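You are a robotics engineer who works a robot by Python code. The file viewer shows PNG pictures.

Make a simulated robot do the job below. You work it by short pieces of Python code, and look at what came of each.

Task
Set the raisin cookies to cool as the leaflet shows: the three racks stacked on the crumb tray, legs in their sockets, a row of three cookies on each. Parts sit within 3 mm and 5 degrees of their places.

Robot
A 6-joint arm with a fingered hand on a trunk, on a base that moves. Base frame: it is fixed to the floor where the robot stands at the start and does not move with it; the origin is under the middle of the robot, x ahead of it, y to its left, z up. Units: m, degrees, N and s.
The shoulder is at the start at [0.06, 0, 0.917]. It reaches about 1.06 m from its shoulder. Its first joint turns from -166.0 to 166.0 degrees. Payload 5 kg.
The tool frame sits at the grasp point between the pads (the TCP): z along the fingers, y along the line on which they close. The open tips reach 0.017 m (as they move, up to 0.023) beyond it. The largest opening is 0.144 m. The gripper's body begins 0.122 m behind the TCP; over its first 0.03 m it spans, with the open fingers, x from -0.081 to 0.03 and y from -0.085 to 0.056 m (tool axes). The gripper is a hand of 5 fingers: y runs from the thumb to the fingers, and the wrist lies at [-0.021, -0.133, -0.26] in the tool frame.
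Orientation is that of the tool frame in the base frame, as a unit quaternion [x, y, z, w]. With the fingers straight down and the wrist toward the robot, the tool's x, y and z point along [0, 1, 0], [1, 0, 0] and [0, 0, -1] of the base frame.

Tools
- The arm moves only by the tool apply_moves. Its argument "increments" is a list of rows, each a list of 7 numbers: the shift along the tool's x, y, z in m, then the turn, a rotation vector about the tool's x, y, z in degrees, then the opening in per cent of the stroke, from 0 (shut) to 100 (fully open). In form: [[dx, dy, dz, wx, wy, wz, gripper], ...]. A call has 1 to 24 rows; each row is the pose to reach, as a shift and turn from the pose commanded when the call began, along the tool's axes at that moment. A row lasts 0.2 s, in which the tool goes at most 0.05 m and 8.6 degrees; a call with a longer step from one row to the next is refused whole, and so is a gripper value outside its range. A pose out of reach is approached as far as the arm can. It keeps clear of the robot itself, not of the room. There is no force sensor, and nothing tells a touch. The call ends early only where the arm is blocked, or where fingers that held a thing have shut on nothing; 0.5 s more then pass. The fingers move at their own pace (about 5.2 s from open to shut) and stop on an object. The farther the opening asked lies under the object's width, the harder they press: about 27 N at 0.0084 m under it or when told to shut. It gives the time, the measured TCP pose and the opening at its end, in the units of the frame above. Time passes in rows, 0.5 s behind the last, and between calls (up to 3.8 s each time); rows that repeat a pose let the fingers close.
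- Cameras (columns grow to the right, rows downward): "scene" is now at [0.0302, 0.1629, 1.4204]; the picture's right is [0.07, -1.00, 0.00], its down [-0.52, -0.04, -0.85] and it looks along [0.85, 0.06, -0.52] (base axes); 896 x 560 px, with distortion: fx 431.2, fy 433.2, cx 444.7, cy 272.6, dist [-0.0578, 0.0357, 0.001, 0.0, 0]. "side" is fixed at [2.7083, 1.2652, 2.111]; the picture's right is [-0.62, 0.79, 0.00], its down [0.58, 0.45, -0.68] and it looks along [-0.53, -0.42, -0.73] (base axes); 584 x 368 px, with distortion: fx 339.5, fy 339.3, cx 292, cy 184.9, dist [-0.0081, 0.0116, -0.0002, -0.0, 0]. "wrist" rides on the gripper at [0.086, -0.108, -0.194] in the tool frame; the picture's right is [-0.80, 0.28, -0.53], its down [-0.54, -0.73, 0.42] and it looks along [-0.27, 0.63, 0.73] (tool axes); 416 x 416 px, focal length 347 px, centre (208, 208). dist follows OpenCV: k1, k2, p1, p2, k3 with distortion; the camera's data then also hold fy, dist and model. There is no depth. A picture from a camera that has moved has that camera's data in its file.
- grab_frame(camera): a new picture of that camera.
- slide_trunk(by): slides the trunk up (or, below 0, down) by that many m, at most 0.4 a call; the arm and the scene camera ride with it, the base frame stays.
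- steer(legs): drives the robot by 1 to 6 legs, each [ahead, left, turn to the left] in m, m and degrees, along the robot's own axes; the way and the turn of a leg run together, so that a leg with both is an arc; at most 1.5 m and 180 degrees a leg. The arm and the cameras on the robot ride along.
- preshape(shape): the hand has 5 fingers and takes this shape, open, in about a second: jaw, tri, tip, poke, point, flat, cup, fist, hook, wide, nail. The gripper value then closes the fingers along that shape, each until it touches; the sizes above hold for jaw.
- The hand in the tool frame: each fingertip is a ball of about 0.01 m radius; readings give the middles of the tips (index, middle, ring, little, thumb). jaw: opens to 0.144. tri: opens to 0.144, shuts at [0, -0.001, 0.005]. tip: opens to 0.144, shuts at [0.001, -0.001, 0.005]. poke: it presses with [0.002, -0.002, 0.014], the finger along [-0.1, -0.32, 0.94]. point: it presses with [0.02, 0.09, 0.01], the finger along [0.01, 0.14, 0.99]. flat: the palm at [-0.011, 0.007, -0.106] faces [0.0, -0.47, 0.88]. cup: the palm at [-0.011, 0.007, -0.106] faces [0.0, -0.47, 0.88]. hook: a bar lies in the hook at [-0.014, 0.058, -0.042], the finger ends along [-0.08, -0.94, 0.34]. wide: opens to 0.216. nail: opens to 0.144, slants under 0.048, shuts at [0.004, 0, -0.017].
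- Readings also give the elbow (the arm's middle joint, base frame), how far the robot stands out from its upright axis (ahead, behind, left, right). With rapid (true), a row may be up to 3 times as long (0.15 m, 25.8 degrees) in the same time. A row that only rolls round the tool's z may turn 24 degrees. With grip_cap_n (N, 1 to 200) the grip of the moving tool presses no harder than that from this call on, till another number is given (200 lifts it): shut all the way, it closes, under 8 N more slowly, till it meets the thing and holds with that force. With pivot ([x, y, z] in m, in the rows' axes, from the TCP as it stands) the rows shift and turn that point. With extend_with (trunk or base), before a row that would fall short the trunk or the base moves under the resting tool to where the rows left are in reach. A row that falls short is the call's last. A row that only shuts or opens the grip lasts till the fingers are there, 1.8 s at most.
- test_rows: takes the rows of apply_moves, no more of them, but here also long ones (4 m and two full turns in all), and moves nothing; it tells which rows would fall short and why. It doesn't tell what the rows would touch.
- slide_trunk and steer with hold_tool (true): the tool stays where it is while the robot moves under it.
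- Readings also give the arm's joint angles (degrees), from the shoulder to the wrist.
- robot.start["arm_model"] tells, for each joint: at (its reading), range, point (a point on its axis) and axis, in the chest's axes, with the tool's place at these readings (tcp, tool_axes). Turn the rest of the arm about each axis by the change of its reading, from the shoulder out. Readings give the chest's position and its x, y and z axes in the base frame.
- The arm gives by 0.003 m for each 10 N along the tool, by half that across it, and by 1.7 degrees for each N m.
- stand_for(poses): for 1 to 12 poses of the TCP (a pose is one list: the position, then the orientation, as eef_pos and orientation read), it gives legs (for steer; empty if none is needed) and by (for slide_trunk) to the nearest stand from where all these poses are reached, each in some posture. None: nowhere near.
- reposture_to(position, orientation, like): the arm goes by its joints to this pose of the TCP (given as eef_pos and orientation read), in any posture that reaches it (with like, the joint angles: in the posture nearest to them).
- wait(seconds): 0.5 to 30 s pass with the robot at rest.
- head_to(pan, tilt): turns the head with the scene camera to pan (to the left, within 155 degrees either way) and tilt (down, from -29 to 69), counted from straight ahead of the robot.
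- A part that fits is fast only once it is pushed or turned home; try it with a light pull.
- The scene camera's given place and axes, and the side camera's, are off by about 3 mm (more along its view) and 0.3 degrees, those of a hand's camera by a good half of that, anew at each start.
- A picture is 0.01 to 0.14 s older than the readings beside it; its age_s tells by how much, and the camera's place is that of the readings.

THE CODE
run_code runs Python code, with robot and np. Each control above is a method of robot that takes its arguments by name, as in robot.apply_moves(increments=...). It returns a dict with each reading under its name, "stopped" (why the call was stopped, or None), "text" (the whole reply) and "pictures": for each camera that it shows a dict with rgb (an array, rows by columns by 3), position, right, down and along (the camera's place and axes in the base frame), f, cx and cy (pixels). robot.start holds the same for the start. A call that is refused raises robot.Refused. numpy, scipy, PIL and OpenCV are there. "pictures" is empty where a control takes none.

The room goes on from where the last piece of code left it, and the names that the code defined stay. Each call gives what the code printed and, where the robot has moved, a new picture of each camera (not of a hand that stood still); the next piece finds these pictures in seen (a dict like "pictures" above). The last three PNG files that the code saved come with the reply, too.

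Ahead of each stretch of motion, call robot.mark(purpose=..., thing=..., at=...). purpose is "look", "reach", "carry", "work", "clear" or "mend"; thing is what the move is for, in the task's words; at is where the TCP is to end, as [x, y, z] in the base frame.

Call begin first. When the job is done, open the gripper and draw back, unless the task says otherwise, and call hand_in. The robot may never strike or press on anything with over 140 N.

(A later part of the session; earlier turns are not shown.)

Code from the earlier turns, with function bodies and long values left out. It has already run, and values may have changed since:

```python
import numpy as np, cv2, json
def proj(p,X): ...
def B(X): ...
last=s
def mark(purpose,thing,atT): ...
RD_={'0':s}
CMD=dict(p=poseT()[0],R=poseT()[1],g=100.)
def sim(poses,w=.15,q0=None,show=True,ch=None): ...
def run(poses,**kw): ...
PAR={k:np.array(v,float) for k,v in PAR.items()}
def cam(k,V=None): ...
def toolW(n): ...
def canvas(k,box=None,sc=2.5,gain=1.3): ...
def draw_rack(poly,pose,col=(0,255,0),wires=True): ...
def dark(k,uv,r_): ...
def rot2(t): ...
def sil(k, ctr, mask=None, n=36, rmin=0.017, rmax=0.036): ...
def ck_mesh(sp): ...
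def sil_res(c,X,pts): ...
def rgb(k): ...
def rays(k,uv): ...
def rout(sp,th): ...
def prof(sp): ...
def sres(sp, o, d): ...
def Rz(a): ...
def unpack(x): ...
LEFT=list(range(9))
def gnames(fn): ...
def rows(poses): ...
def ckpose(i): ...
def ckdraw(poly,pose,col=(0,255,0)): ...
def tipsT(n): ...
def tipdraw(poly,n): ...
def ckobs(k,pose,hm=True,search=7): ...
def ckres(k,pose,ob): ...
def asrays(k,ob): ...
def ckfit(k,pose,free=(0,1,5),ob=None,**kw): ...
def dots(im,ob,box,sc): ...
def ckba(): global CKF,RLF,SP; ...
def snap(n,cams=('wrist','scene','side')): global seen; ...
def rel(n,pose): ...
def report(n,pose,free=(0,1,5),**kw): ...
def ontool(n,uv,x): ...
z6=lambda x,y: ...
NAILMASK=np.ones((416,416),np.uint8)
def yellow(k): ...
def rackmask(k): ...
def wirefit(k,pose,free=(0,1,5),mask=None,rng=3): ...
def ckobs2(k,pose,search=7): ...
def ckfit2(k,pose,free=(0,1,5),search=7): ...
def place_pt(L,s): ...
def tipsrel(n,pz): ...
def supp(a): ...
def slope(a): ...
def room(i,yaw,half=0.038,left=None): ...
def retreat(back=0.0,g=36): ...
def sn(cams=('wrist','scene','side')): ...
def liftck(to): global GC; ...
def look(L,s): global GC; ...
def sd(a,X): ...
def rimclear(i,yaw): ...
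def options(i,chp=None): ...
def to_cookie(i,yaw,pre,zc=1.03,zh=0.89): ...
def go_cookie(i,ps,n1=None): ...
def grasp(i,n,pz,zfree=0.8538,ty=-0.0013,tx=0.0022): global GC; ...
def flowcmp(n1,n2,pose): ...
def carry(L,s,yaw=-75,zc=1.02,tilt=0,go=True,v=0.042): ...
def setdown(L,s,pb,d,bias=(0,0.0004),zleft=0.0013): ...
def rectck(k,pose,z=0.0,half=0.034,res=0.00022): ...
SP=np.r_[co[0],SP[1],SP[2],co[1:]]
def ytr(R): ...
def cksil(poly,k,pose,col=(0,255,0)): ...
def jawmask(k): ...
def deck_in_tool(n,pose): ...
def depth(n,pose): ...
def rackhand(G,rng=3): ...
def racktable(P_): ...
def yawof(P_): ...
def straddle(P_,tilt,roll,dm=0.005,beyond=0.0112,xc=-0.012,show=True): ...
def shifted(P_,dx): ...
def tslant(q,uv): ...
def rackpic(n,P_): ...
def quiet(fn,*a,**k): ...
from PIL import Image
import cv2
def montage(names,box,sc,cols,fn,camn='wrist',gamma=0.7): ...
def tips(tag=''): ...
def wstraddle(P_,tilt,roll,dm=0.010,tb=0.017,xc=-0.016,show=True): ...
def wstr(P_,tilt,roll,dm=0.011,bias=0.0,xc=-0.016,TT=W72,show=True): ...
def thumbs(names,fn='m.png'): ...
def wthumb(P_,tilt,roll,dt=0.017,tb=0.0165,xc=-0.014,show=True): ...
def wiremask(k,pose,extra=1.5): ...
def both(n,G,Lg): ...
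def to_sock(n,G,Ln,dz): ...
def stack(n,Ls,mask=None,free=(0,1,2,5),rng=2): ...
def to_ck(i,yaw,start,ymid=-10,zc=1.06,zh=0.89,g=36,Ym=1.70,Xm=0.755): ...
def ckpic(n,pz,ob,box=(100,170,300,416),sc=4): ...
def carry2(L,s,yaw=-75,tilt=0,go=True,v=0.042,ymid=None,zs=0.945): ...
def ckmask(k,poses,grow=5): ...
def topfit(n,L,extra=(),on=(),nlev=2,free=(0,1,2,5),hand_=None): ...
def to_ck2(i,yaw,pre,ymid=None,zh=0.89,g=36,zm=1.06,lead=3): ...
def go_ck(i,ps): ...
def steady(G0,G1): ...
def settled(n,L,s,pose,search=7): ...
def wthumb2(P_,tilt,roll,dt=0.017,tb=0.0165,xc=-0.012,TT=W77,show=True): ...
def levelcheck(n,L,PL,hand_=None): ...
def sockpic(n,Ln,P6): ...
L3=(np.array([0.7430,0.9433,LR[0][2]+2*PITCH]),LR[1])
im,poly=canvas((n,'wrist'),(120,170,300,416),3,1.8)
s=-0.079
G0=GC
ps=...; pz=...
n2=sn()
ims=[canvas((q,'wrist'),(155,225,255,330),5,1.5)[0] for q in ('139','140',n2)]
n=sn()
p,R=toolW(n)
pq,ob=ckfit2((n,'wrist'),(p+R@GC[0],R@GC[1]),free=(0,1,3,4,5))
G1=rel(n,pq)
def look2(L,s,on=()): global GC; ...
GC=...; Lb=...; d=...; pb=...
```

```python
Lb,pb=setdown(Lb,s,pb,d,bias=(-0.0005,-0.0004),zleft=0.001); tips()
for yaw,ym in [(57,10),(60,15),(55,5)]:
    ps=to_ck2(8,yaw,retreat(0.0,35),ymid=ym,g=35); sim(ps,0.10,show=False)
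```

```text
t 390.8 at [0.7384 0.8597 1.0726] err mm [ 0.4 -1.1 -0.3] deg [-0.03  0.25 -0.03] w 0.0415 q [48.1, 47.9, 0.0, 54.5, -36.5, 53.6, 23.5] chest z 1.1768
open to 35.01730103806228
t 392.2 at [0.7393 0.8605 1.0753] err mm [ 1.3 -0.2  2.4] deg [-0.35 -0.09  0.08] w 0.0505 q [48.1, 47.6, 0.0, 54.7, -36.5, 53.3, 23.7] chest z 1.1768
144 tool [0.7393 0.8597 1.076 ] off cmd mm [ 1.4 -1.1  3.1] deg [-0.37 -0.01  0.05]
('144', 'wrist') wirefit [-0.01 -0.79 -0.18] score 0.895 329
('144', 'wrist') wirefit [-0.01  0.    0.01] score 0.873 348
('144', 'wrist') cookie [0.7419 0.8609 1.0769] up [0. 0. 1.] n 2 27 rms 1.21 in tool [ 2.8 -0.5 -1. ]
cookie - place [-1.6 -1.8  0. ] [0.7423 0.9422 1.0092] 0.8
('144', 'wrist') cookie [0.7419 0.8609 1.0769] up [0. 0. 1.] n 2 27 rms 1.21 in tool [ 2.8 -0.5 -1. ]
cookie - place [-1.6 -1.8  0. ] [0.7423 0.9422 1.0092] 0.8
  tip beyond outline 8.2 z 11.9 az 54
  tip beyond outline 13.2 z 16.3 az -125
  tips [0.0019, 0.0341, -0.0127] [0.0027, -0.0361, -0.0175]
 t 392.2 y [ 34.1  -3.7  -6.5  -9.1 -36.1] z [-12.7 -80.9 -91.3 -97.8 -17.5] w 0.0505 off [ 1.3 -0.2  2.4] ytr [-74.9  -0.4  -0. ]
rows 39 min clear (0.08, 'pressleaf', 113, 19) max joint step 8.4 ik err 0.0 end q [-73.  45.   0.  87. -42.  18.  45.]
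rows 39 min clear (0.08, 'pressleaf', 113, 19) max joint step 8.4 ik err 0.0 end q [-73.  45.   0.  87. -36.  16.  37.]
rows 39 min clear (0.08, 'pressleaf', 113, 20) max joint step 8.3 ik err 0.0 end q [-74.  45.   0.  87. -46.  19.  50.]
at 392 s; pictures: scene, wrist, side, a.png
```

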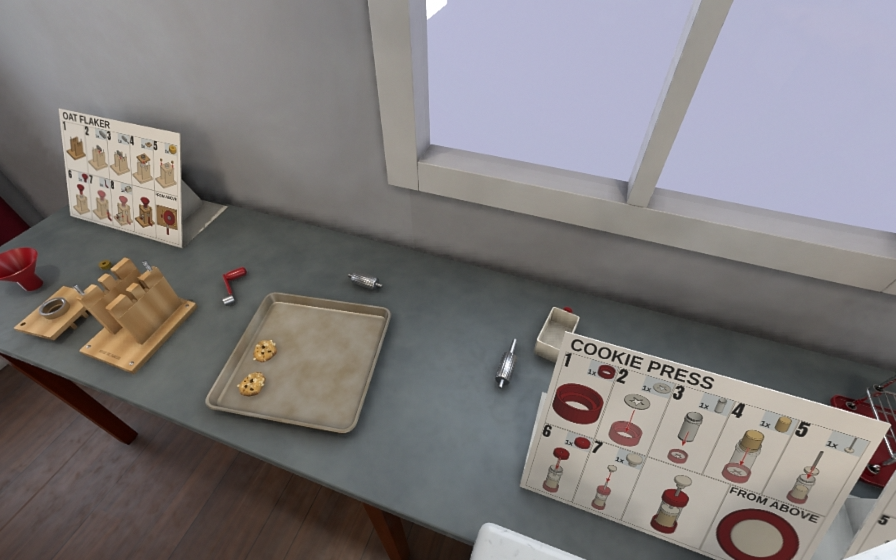

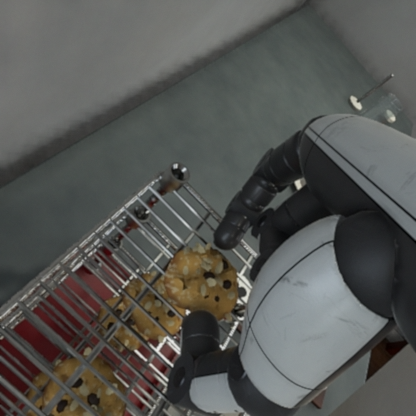

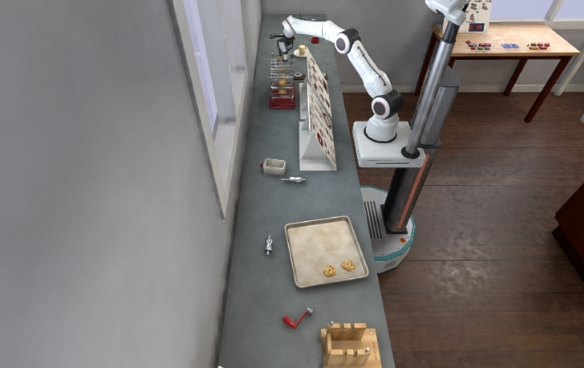

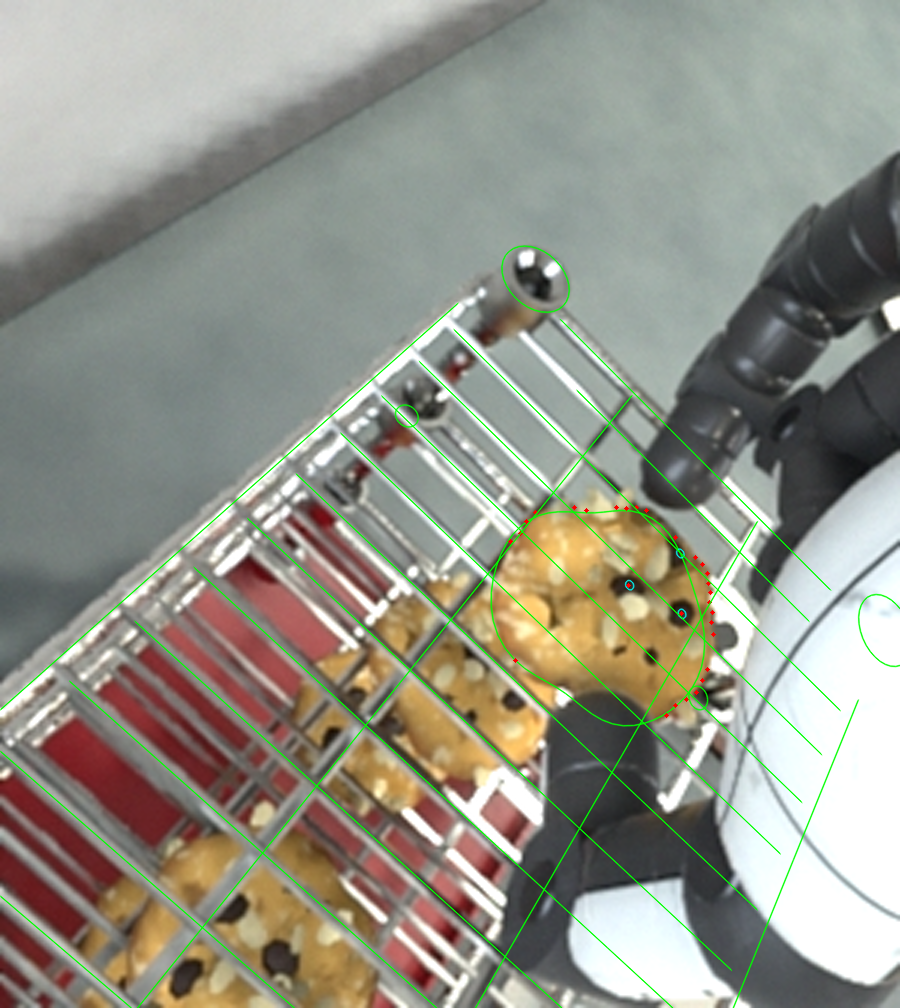

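```python
n='144'; p,R=toolW(n); tip=p+R@np.array(last['fingertips'][0]); c=pb[0]; cy=np.arctan2(pb[1][1,0],pb[1][0,0])
u=np.array([0.6,0.8]); a1=np.arctan2(-u[1],-u[0]); a0=np.arctan2(*(tip-c)[[1,0]])
def rad(a): return rout(SP,np.array([a-cy]))[0]
print(np.degrees([a0,a1]),np.degrees(a1-cy)%360,[round(rad(a)*1e3,1) for a in np.linspace(a0,a1,5)])
p0=CMD['p'].copy(); Rq=CMD['R']; g=CMD['g']; dz=0.004
def at_(a,by): return np.r_[p0[:2]+c[:2]+(rad(a)+by)*np.array([np.cos(a),np.sin(a)])-tip[:2],p0[2]+dz]
ps=[(at_((a0+a1)/2,0.012),Rq,g),(at_(a1,0.012),Rq,g),(at_(a1,0.008),Rq,g),(at_(a1,0.0058),Rq,g)]
print([np.round((x[0]-p0)*1e3,1) for x in ps])
mark('mend','raisin cookie',ps[-1][0]); run(ps); tips()
n=sn(); Lb,pb=settled(n,Lb,s,pb); tipsrel(n,pb)
```

```text
[ -76.3988 -126.8699] 3.135612795499865 [np.float64(26.4), np.float64(27.2), np.float64(26.6), np.float64(25.6), np.float64(25.2)]
[array([-15.9,  -4.2,   4. ]), array([-30.5,   3.8,   4. ]), array([-28.1,   7. ,   4. ]), array([-26.7,   8.8,   4. ])]
t 393.5 at [0.7122 0.8696 1.0755] err mm [ 0.9  0.1 -1.4] deg [-0.09  0.35  0.08] w 0.0507 q [49.3, 42.4, 0.0, 63.3, -35.9, 49.4, 25.1] chest z 1.1767
 t 393.5 y [ 35.4  -3.7  -6.5  -9.2 -36.1] z [-13.2 -80.9 -91.3 -98.6 -17.5] w 0.0507 off [ 0.9  0.1 -1.4] ytr [-74.9   0.   -0.4]
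145 tool [0.713  0.8685 1.0758] off cmd mm [ 1.7 -1.1 -1. ] deg [-0.08  0.21  0.05]
('145', 'wrist') wirefit [ 1.29  0.33 -0.36] score 0.837 505
('145', 'wrist') wirefit [-0.05 -0.03 -0.08] score 0.822 521
('145', 'wrist') cookie [0.7437 0.8616 1.0769] up [0. 0. 1.] n 2 36 rms 1.59 in tool [27.8 14.7 -1.1]
cookie - place [-0.8 -1.6  0. ] [0.7438 0.9426 1.0091] 0.45
('145', 'wrist') cookie [0.7437 0.8616 1.0769] up [0. 0. 1.] n 2 36 rms 1.59 in tool [27.9 14.6 -1.2]
cookie - place [-0.9 -1.6  0. ] [0.7439 0.9427 1.0092] 0.45
  tip beyond outline 8.6 z 12.1 az 0
  tip beyond outline 31.8 z 16.4 az -101
  tips [0.0011, 0.0354, -0.0132] [0.0027, -0.0361, -0.0175]
at 393 s; pictures: scene, wrist, side, a.png
```

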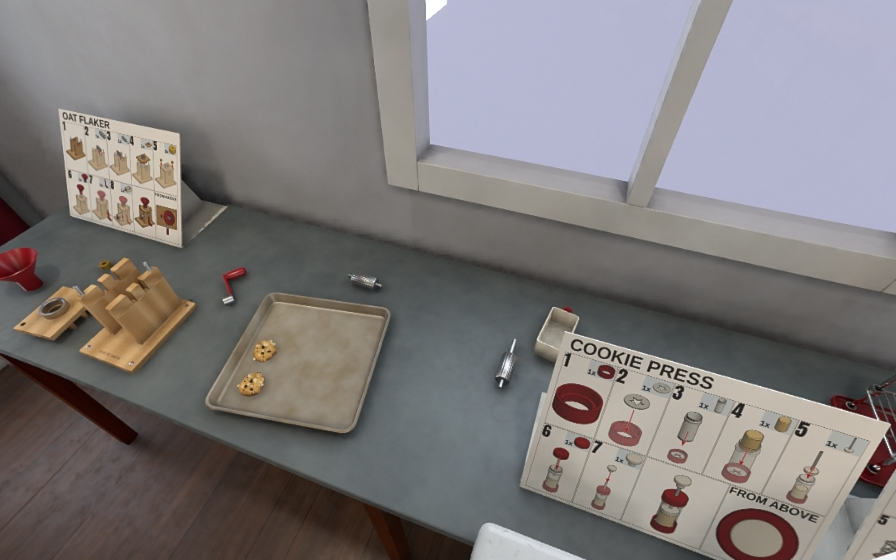

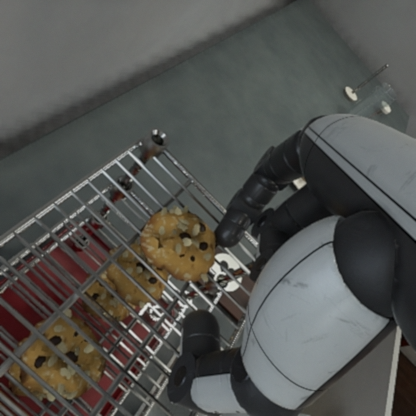

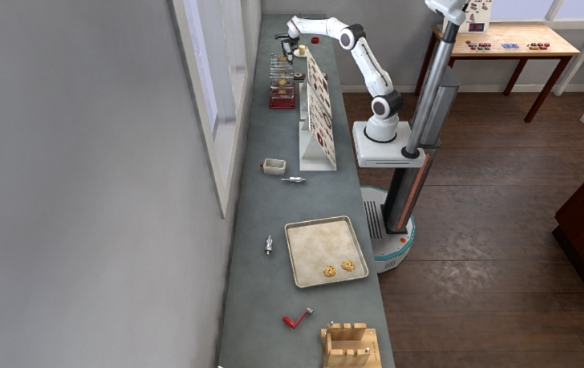

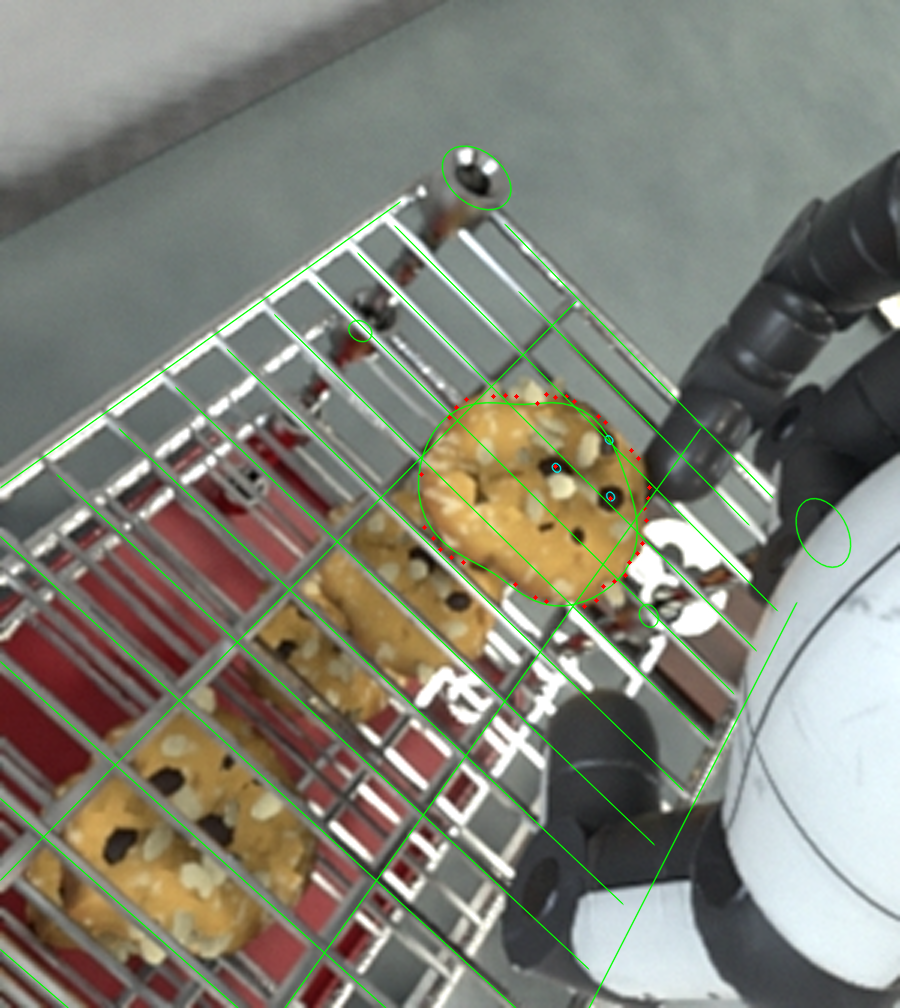

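```python
run([(CMD['p']+[0.0007,0.0019,0],CMD['R'],CMD['g'])]); tips()
n=sn(); Lb,pb=settled(n,Lb,s,pb); tipsrel(n,pb)
```

```text
t 394.0 at [0.7137 0.8708 1.0767] err mm [ 1.8 -0.7 -0.2] deg [0.03 0.16 0.08] w 0.0505 q [49.1, 42.2, 0.0, 63.6, -36.0, 49.4, 25.4] chest z 1.1767
 t 394.0 y [ 35.1  -3.7  -6.5  -9.2 -35.9] z [-13.2 -80.9 -91.3 -98.6 -16.4] w 0.0505 off [ 1.8 -0.7 -0.2] ytr [-74.9   0.1  -0.1]
146 tool [0.713 0.872 1.076] off cmd mm [ 1.1  0.6 -0.8] deg [0.06 0.21 0.  ]
('146', 'wrist') wirefit [ 0.23  1.13 -0.11] score 0.870 535
('146', 'wrist') wirefit [0.01 0.15 0.25] score 0.864 539
('146', 'wrist') cookie [0.7439 0.8659 1.0772] up [0. 0. 1.] n 2 37 rms 1.53 in tool [28.2 13.9 -1.3]
cookie - place [-0.8  1.4  0. ] [0.7442 0.944  1.0094] 0.33
('146', 'wrist') cookie [0.7439 0.8658 1.0769] up [0. 0. 1.] n 2 37 rms 1.55 in tool [28.2 14.  -1. ]
cookie - place [-0.8  1.4  0. ] [0.7442 0.9438 1.0092] 0.33
  tip beyond outline 8.2 z 12.2 az 5
  tip beyond outline 31.9 z 15.6 az -95
  tips [0.0022, 0.0351, -0.0132] [0.0005, -0.0359, -0.0164]
at 394 s; pictures: scene, wrist, side, a.png
```

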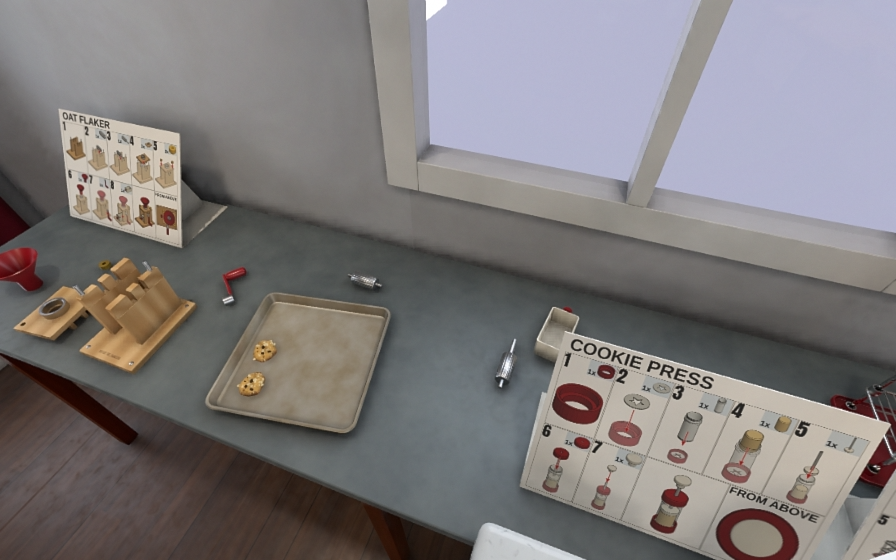

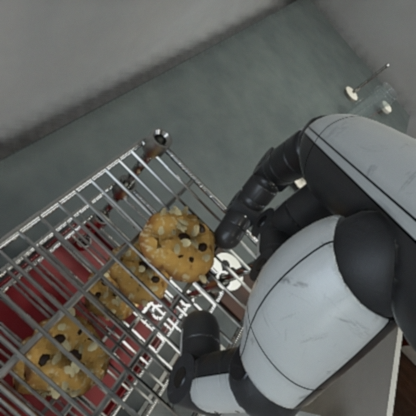

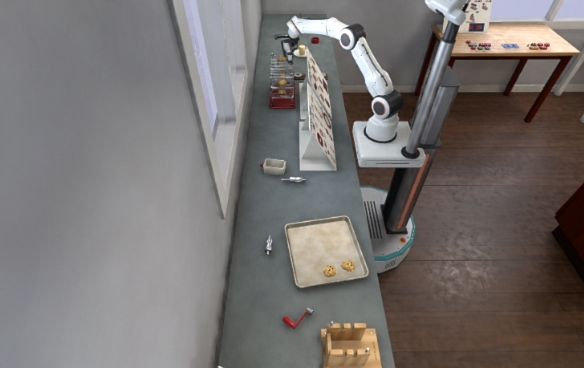

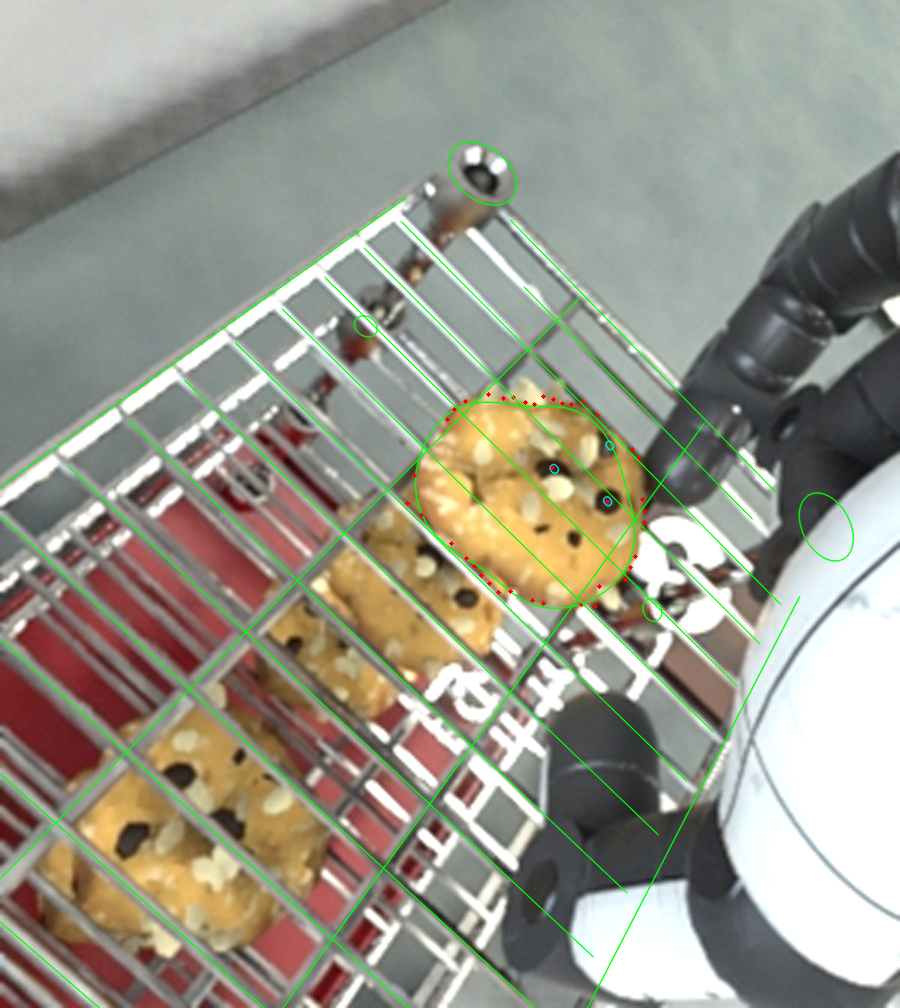

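```python
cs=np.array([PAR[q] for q in ('PtTL','PtTR','PtBR','PtBL')]); cand=[]
ctr=cs[0]+0.88*(cs[1]-cs[0])+0.78*(cs[3]-cs[0]); nrm=np.cross(cs[1]-cs[0],cs[3]-cs[0]); nrm/=np.linalg.norm(nrm); nrm*=np.sign(nrm[2])
for q in RD_:
    for cn in ('scene','wrist'):
        try: c=cam((q,cn)); im=rgb((q,cn))
        except Exception: continue
        o=np.array(c['position'])
        if (ctr-o)@np.array(c['along'])<0.05 or (o-ctr)@nrm<0: continue
        U=proj(c,np.array([ctr,ctr+0.01*(cs[1]-cs[0])/0.42,ctr+0.01*(cs[3]-cs[0])/0.3]))
        if U.min()>0 and U[0,0]<im.shape[1] and U[0,1]<im.shape[0]: cand.append((round(abs(np.cross(U[1]-U[0],U[2]-U[0]))**.5,1),q,cn))
print(sorted(cand,reverse=True)[:8])
def rect(k,u0,u1,v0,v1,ppm):
    uu,vv=np.meshgrid(np.linspace(u0,u1,int((u1-u0)*420*ppm)),np.linspace(v0,v1,int((v1-v0)*301*ppm)))
    X=cs[0]*((1-uu)*(1-vv))[...,None]+cs[1]*(uu*(1-vv))[...,None]+cs[2]*(uu*vv)[...,None]+cs[3]*((1-uu)*vv)[...,None]
    U=proj(cam(k),X.reshape(-1,3)).reshape(*uu.shape,2).astype(np.float32); return cv2.remap(np.asarray(rgb(k)),U[...,0],U[...,1],cv2.INTER_CUBIC)
b=sorted(cand,reverse=True)[0]; Image.fromarray(rect((b[1],b[2]),0,1,0,1,3.5)).save('a.png'); Image.fromarray(rect((b[1],b[2]),0.5,1,0.5,1,7)).save('b.png')
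```

```text
[(np.float64(8.3), '1', 'wrist'), (np.float64(6.3), '3', 'scene'), (np.float64(5.7), '0', 'wrist'), (np.float64(5.3), '1', 'scene'), (np.float64(4.9), '2', 'scene'), (np.float64(3.6), '0', 'scene')]
at 394 s; pictures: a.png, b.png
```

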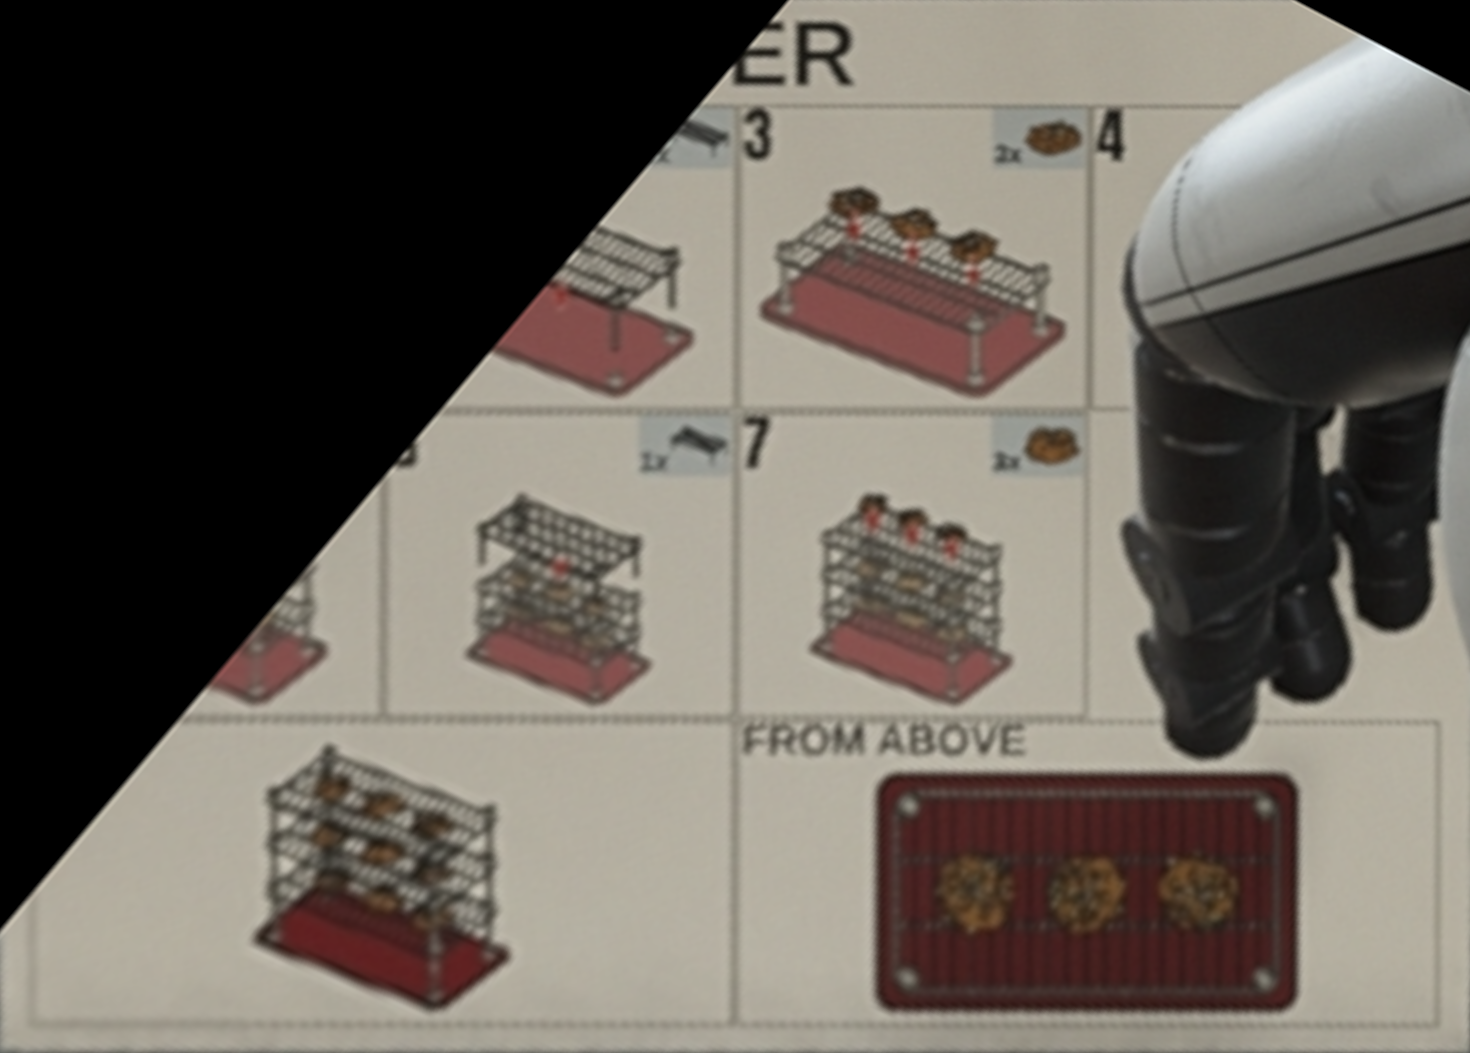

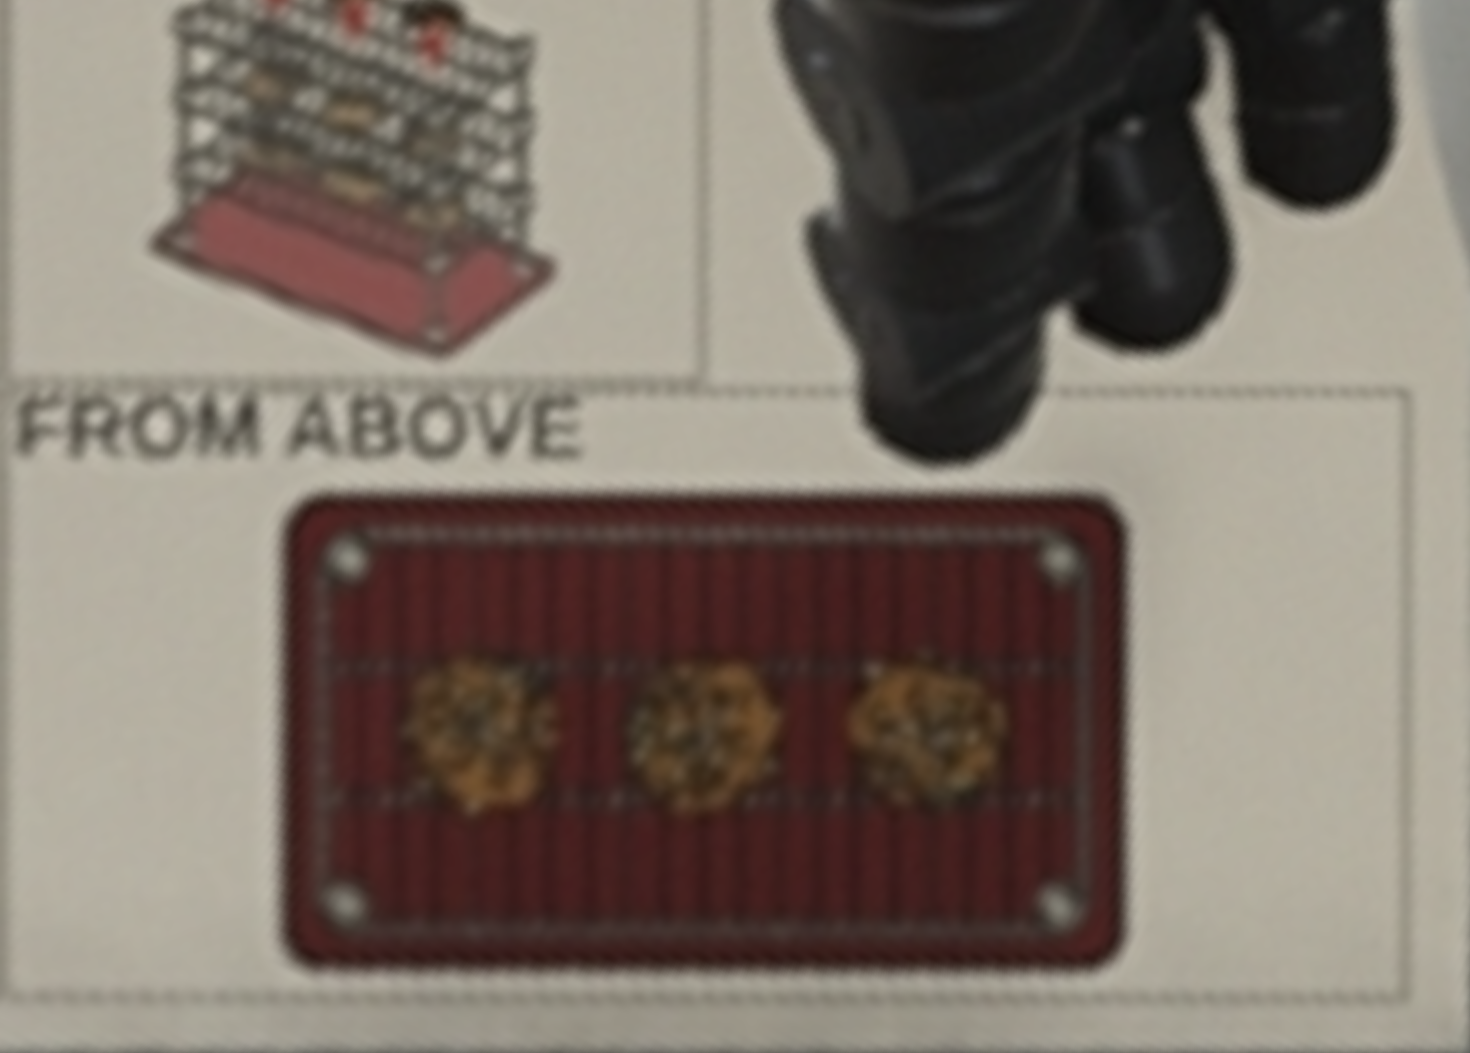

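```python
n='146'; p,R=toolW(n); tip=p+R@np.array([0.0018,-0.036,-0.017]); c=pb[0]; cy=np.arctan2(pb[1][1,0],pb[1][0,0])
u=np.array([0.5,-0.866]); a1=np.arctan2(-u[1],-u[0]); p0=CMD['p'].copy(); dz=-0.0005
e1,e2=at_(a1,0.0125),at_(a1,0.0082); print(np.round((e1-p0)*1e3,1),np.round((e2-p0)*1e3,1))
ti=p+R@np.array(last['fingertips'][0])
for f in np.linspace(0,1,6):
    dd=ti[:2]+f*(e1-p0)[:2]-c[:2]; print(round((np.linalg.norm(dd)-rad(np.arctan2(dd[1],dd[0])))*1e3,1),end=' ')
mid=p0+0.45*(e1-p0)+[-0.002,-0.002,0]
run([(mid,Rq,g),(e1,Rq,g),(e2,Rq,g)]); tips()
n=sn(); Lb,pb=settled(n,Lb,s,pb); tipsrel(n,pb)
```

```text
[20.  -9.8 -0.5] [ 22.2 -13.5  -0.5]
8.2 7.5 7.1 7.2 8.0 9.6 t 395.1 at [0.7353 0.8573 1.0764] err mm [ 1.2 -0.7  0. ] deg [0.07 0.32 0.18] w 0.0502 q [48.5, 47.7, 0.0, 54.2, -36.2, 54.0, 22.7] chest z 1.1767
 t 395.1 y [ 35.1  -5.5  -8.   -9.9 -36.2] z [-14.  -72.3 -84.8 -93.6 -16.2] w 0.0502 off [ 1.2 -0.7  0. ] ytr [-74.8   0.1  -0.3]
147 tool [0.7358 0.8571 1.0775] off cmd mm [ 1.7 -0.8  1.1] deg [0.03 0.39 0.05]
('147', 'wrist') wirefit [-1.49 -2.18  0.55] score 0.798 357
('147', 'wrist') wirefit [-0.08  0.13  0.26] score 0.791 352
('147', 'wrist') cookie [0.7435 0.8638 1.0772] up [0. 0. 1.] n 2 33 rms 1.74 in tool [ 9.1 -4.4  0.2]
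cookie - place [0.1 1.8 0. ] [0.7421 0.9415 1.0094] 0.89
('147', 'wrist') cookie [0.7434 0.8636 1.0769] up [0. 0. 1.] n 2 34 rms 1.74 in tool [ 9.  -4.3  0.5]
cookie - place [-0.1  1.7  0. ] [0.7422 0.9413 1.0092] 0.89
  tip beyond outline 12.9 z 14.4 az 45
  tip beyond outline 8.9 z 16.8 az -115
  tips [0.0019, 0.0351, -0.014] [0.0029, -0.0362, -0.0162]
at 395 s; pictures: scene, wrist, side, a.png
```

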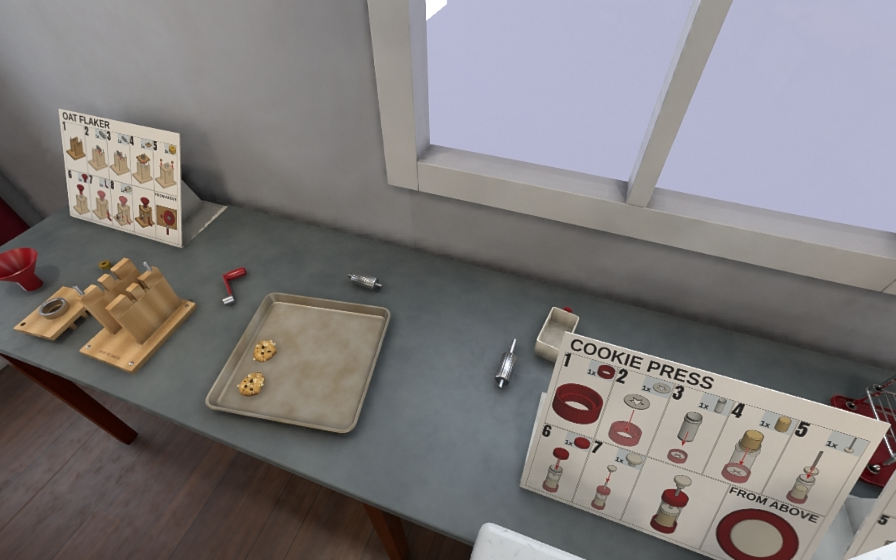

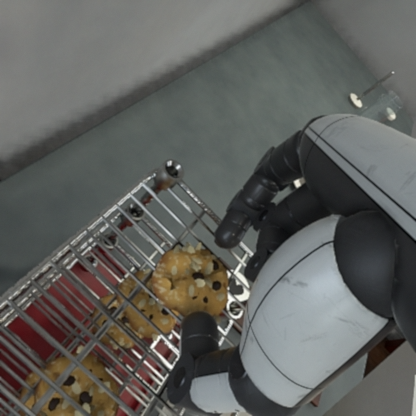

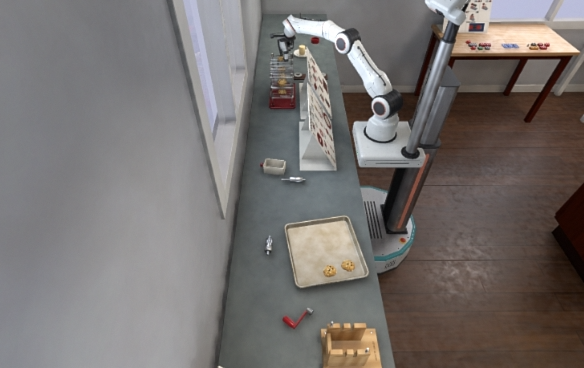

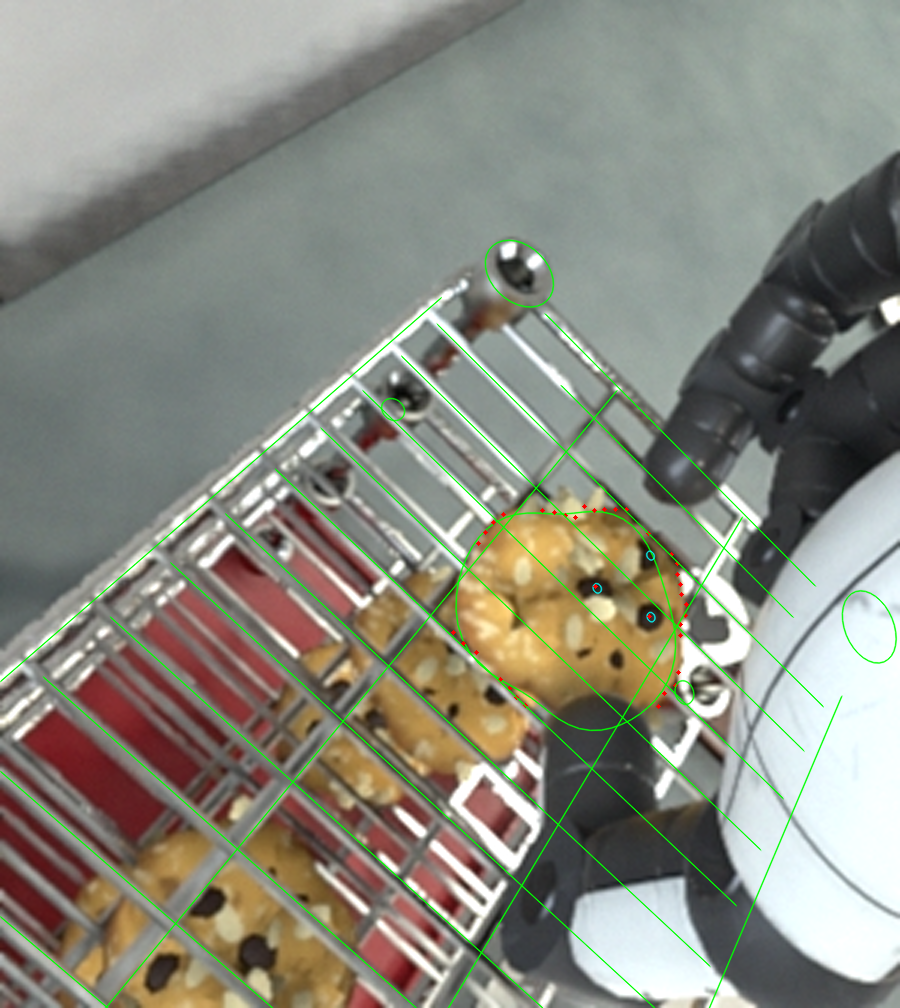

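```python
run([(CMD['p']+[0.0,-0.0030,-0.0012],CMD['R'],CMD['g'])]); tips()
n=sn(); Lb,pb=settled(n,Lb,s,pb); tipsrel(n,pb)
```

```text
t 395.8 at [0.734  0.8548 1.0748] err mm [-0.1 -0.1 -0.4] deg [0.03 0.16 0.18] w 0.0501 q [48.7, 48.2, 0.0, 53.7, -36.0, 53.9, 22.5] chest z 1.1768
 t 395.8 y [ 35.1  -5.5  -8.9  -9.6 -35.8] z [-14.  -67.  -79.2 -89.2 -16.1] w 0.0501 off [-0.1 -0.1 -0.4] ytr [-74.8   0.1  -0.1]
148 tool [0.7364 0.8547 1.0751] off cmd mm [ 2.3 -0.3 -0.1] deg [0.01 0.25 0.07]
('148', 'wrist') wirefit [1.59 1.3  0.17] score 0.888 325
('148', 'wrist') wirefit [ 0.09 -0.02 -0.07] score 0.849 366
('148', 'wrist') cookie [0.7455 0.8629 1.0769] up [0. 0. 1.] n 3 31 rms 1.65 in tool [11.  -5.6 -1.8]
cookie - place [ 0.3 -0.1  0. ] [0.7437 0.9425 1.0091] 1.06
('148', 'wrist') cookie [0.7455 0.863  1.0769] up [0. 0. 1.] n 3 32 rms 1.67 in tool [11.  -5.7 -1.9]
cookie - place [ 0.4 -0.1  0. ] [0.7437 0.9425 1.0092] 1.06
  tip beyond outline 14.6 z 12.1 az 41
  tip beyond outline 7.6 z 14.3 az -107
  tips [0.0019, 0.0351, -0.014] [0.0006, -0.0358, -0.0161]
at 396 s; pictures: scene, wrist, side, a.png
```

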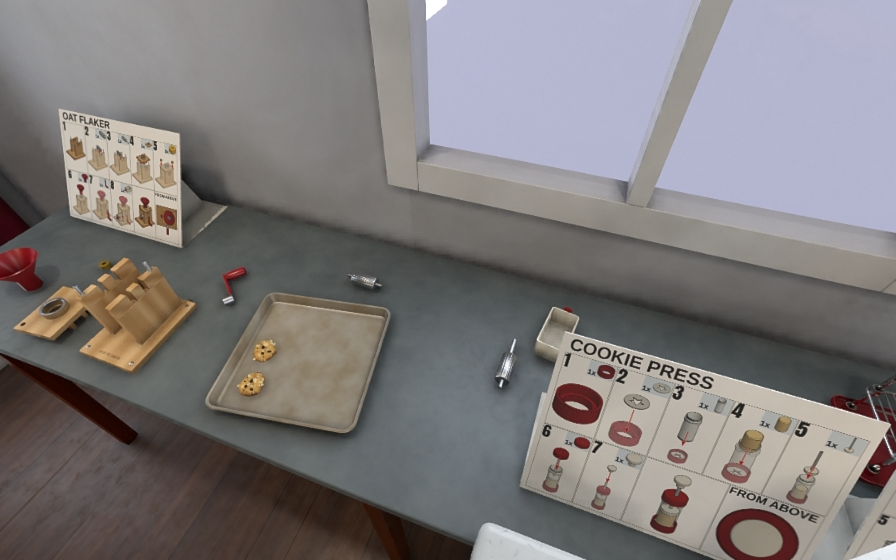

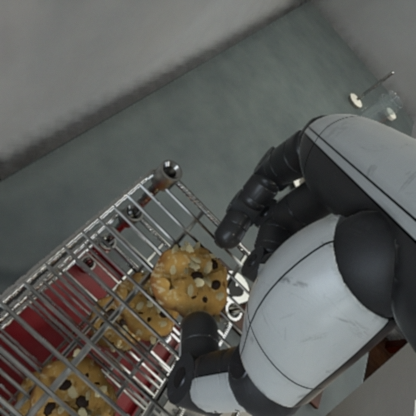

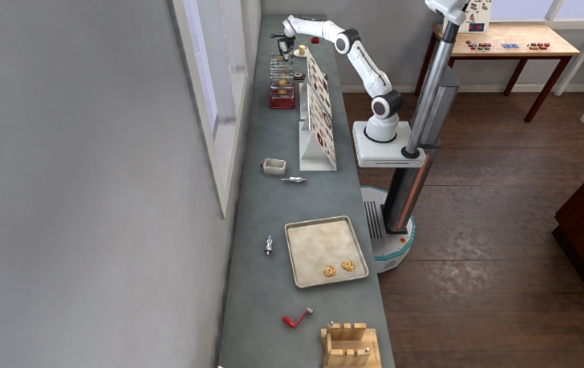

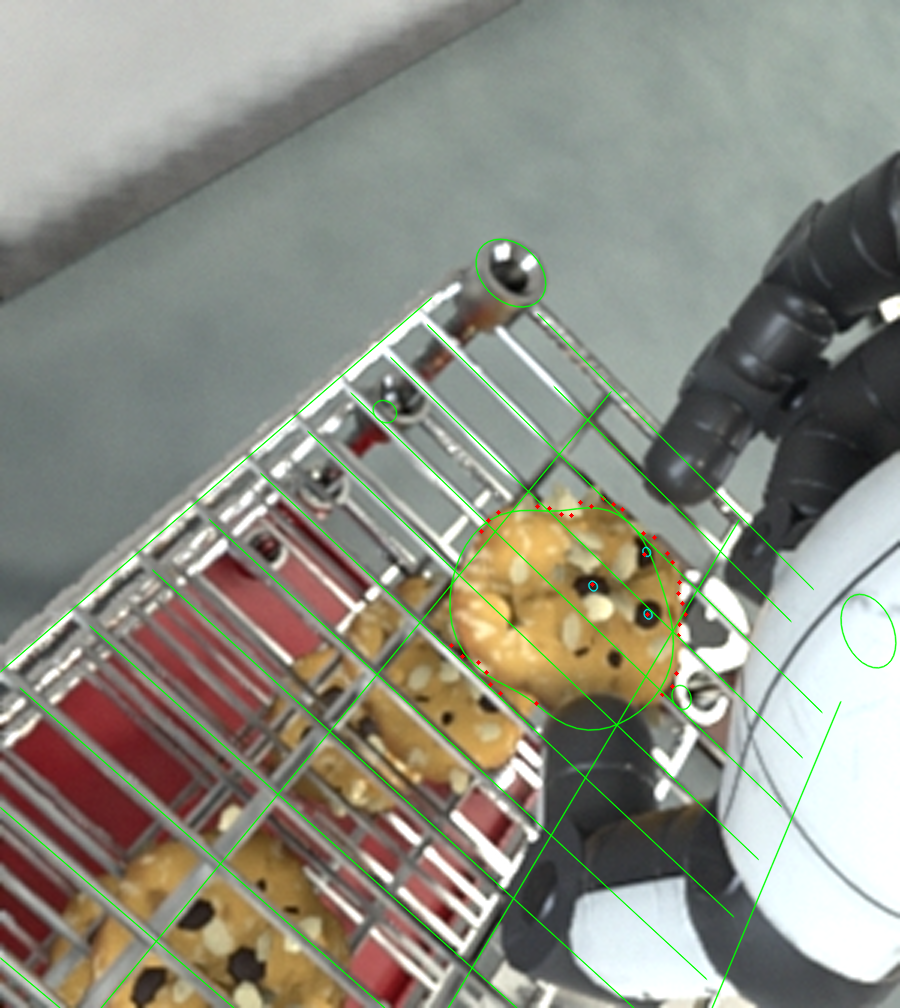

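```python
PL3={s:pb}
ps=to_ck2(8,57,retreat(-0.003,35),ymid=10,g=35); sim(ps,0.10,show=False)
n,pz=go_ck(8,ps); tips(); ckpic(n,pz,ckobs2((n,'wrist'),pz,5),box=(60,100,330,416),sc=3)
```

```text
rows 39 min clear (0.08, 'pressleaf', 113, 21) max joint step 8.3 ik err 0.0 end q [-73.  45.   0.  87. -42.  18.  45.]
t 399.9 at [0.7538 1.3368 1.1271] err mm [ 1.2 -2.   1.5] deg [ 0.03  0.37 -0.01] w 0.0504 q [16.1, 0.4, 0.0, 115.1, -26.0, 35.1, 17.1] chest z 1.1752
149 tool [0.7537 1.3372 1.127 ] off cmd mm [ 1.1 -1.6  1.4] deg [ 0.04  0.41 -0.1 ]
t 405.9 at [0.4526 2.2037 0.8901] err mm [ 2.2 -1.6  0.1] deg [-0.2   0.19 -0.01] w 0.0504 q [-72.7, 44.2, 0.0, 88.5, -41.4, 17.4, 44.5] chest z 1.1758
150 tool [0.4512 2.2035 0.8907] off cmd mm [ 0.8 -1.7  0.7] deg [-0.06  0.19 -0.05]
('150', 'wrist') cookie [0.4498 2.2047 0.8632] up [0. 0. 1.] n 3 37 rms 0.88 in tool [ 1.8  0.6 27.4]
vs map [-0.7 -0.5  0. ]
  tip beyond outline 12.7 z 40.9 az -136
  tip beyond outline 8.6 z 42.3 az 46
  tips [0.0019, 0.0351, -0.014] [0.0008, -0.0357, -0.0143]
 t 405.9 y [ 35.1  -5.5  -9.2 -12.1 -35.7] z [-14.  -67.  -78.5 -87.6 -14.3] w 0.0504 off [ 2.2 -1.6  0.1] ytr [57.  1.  0.]
at 406 s; pictures: scene, wrist, side, a.png
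```

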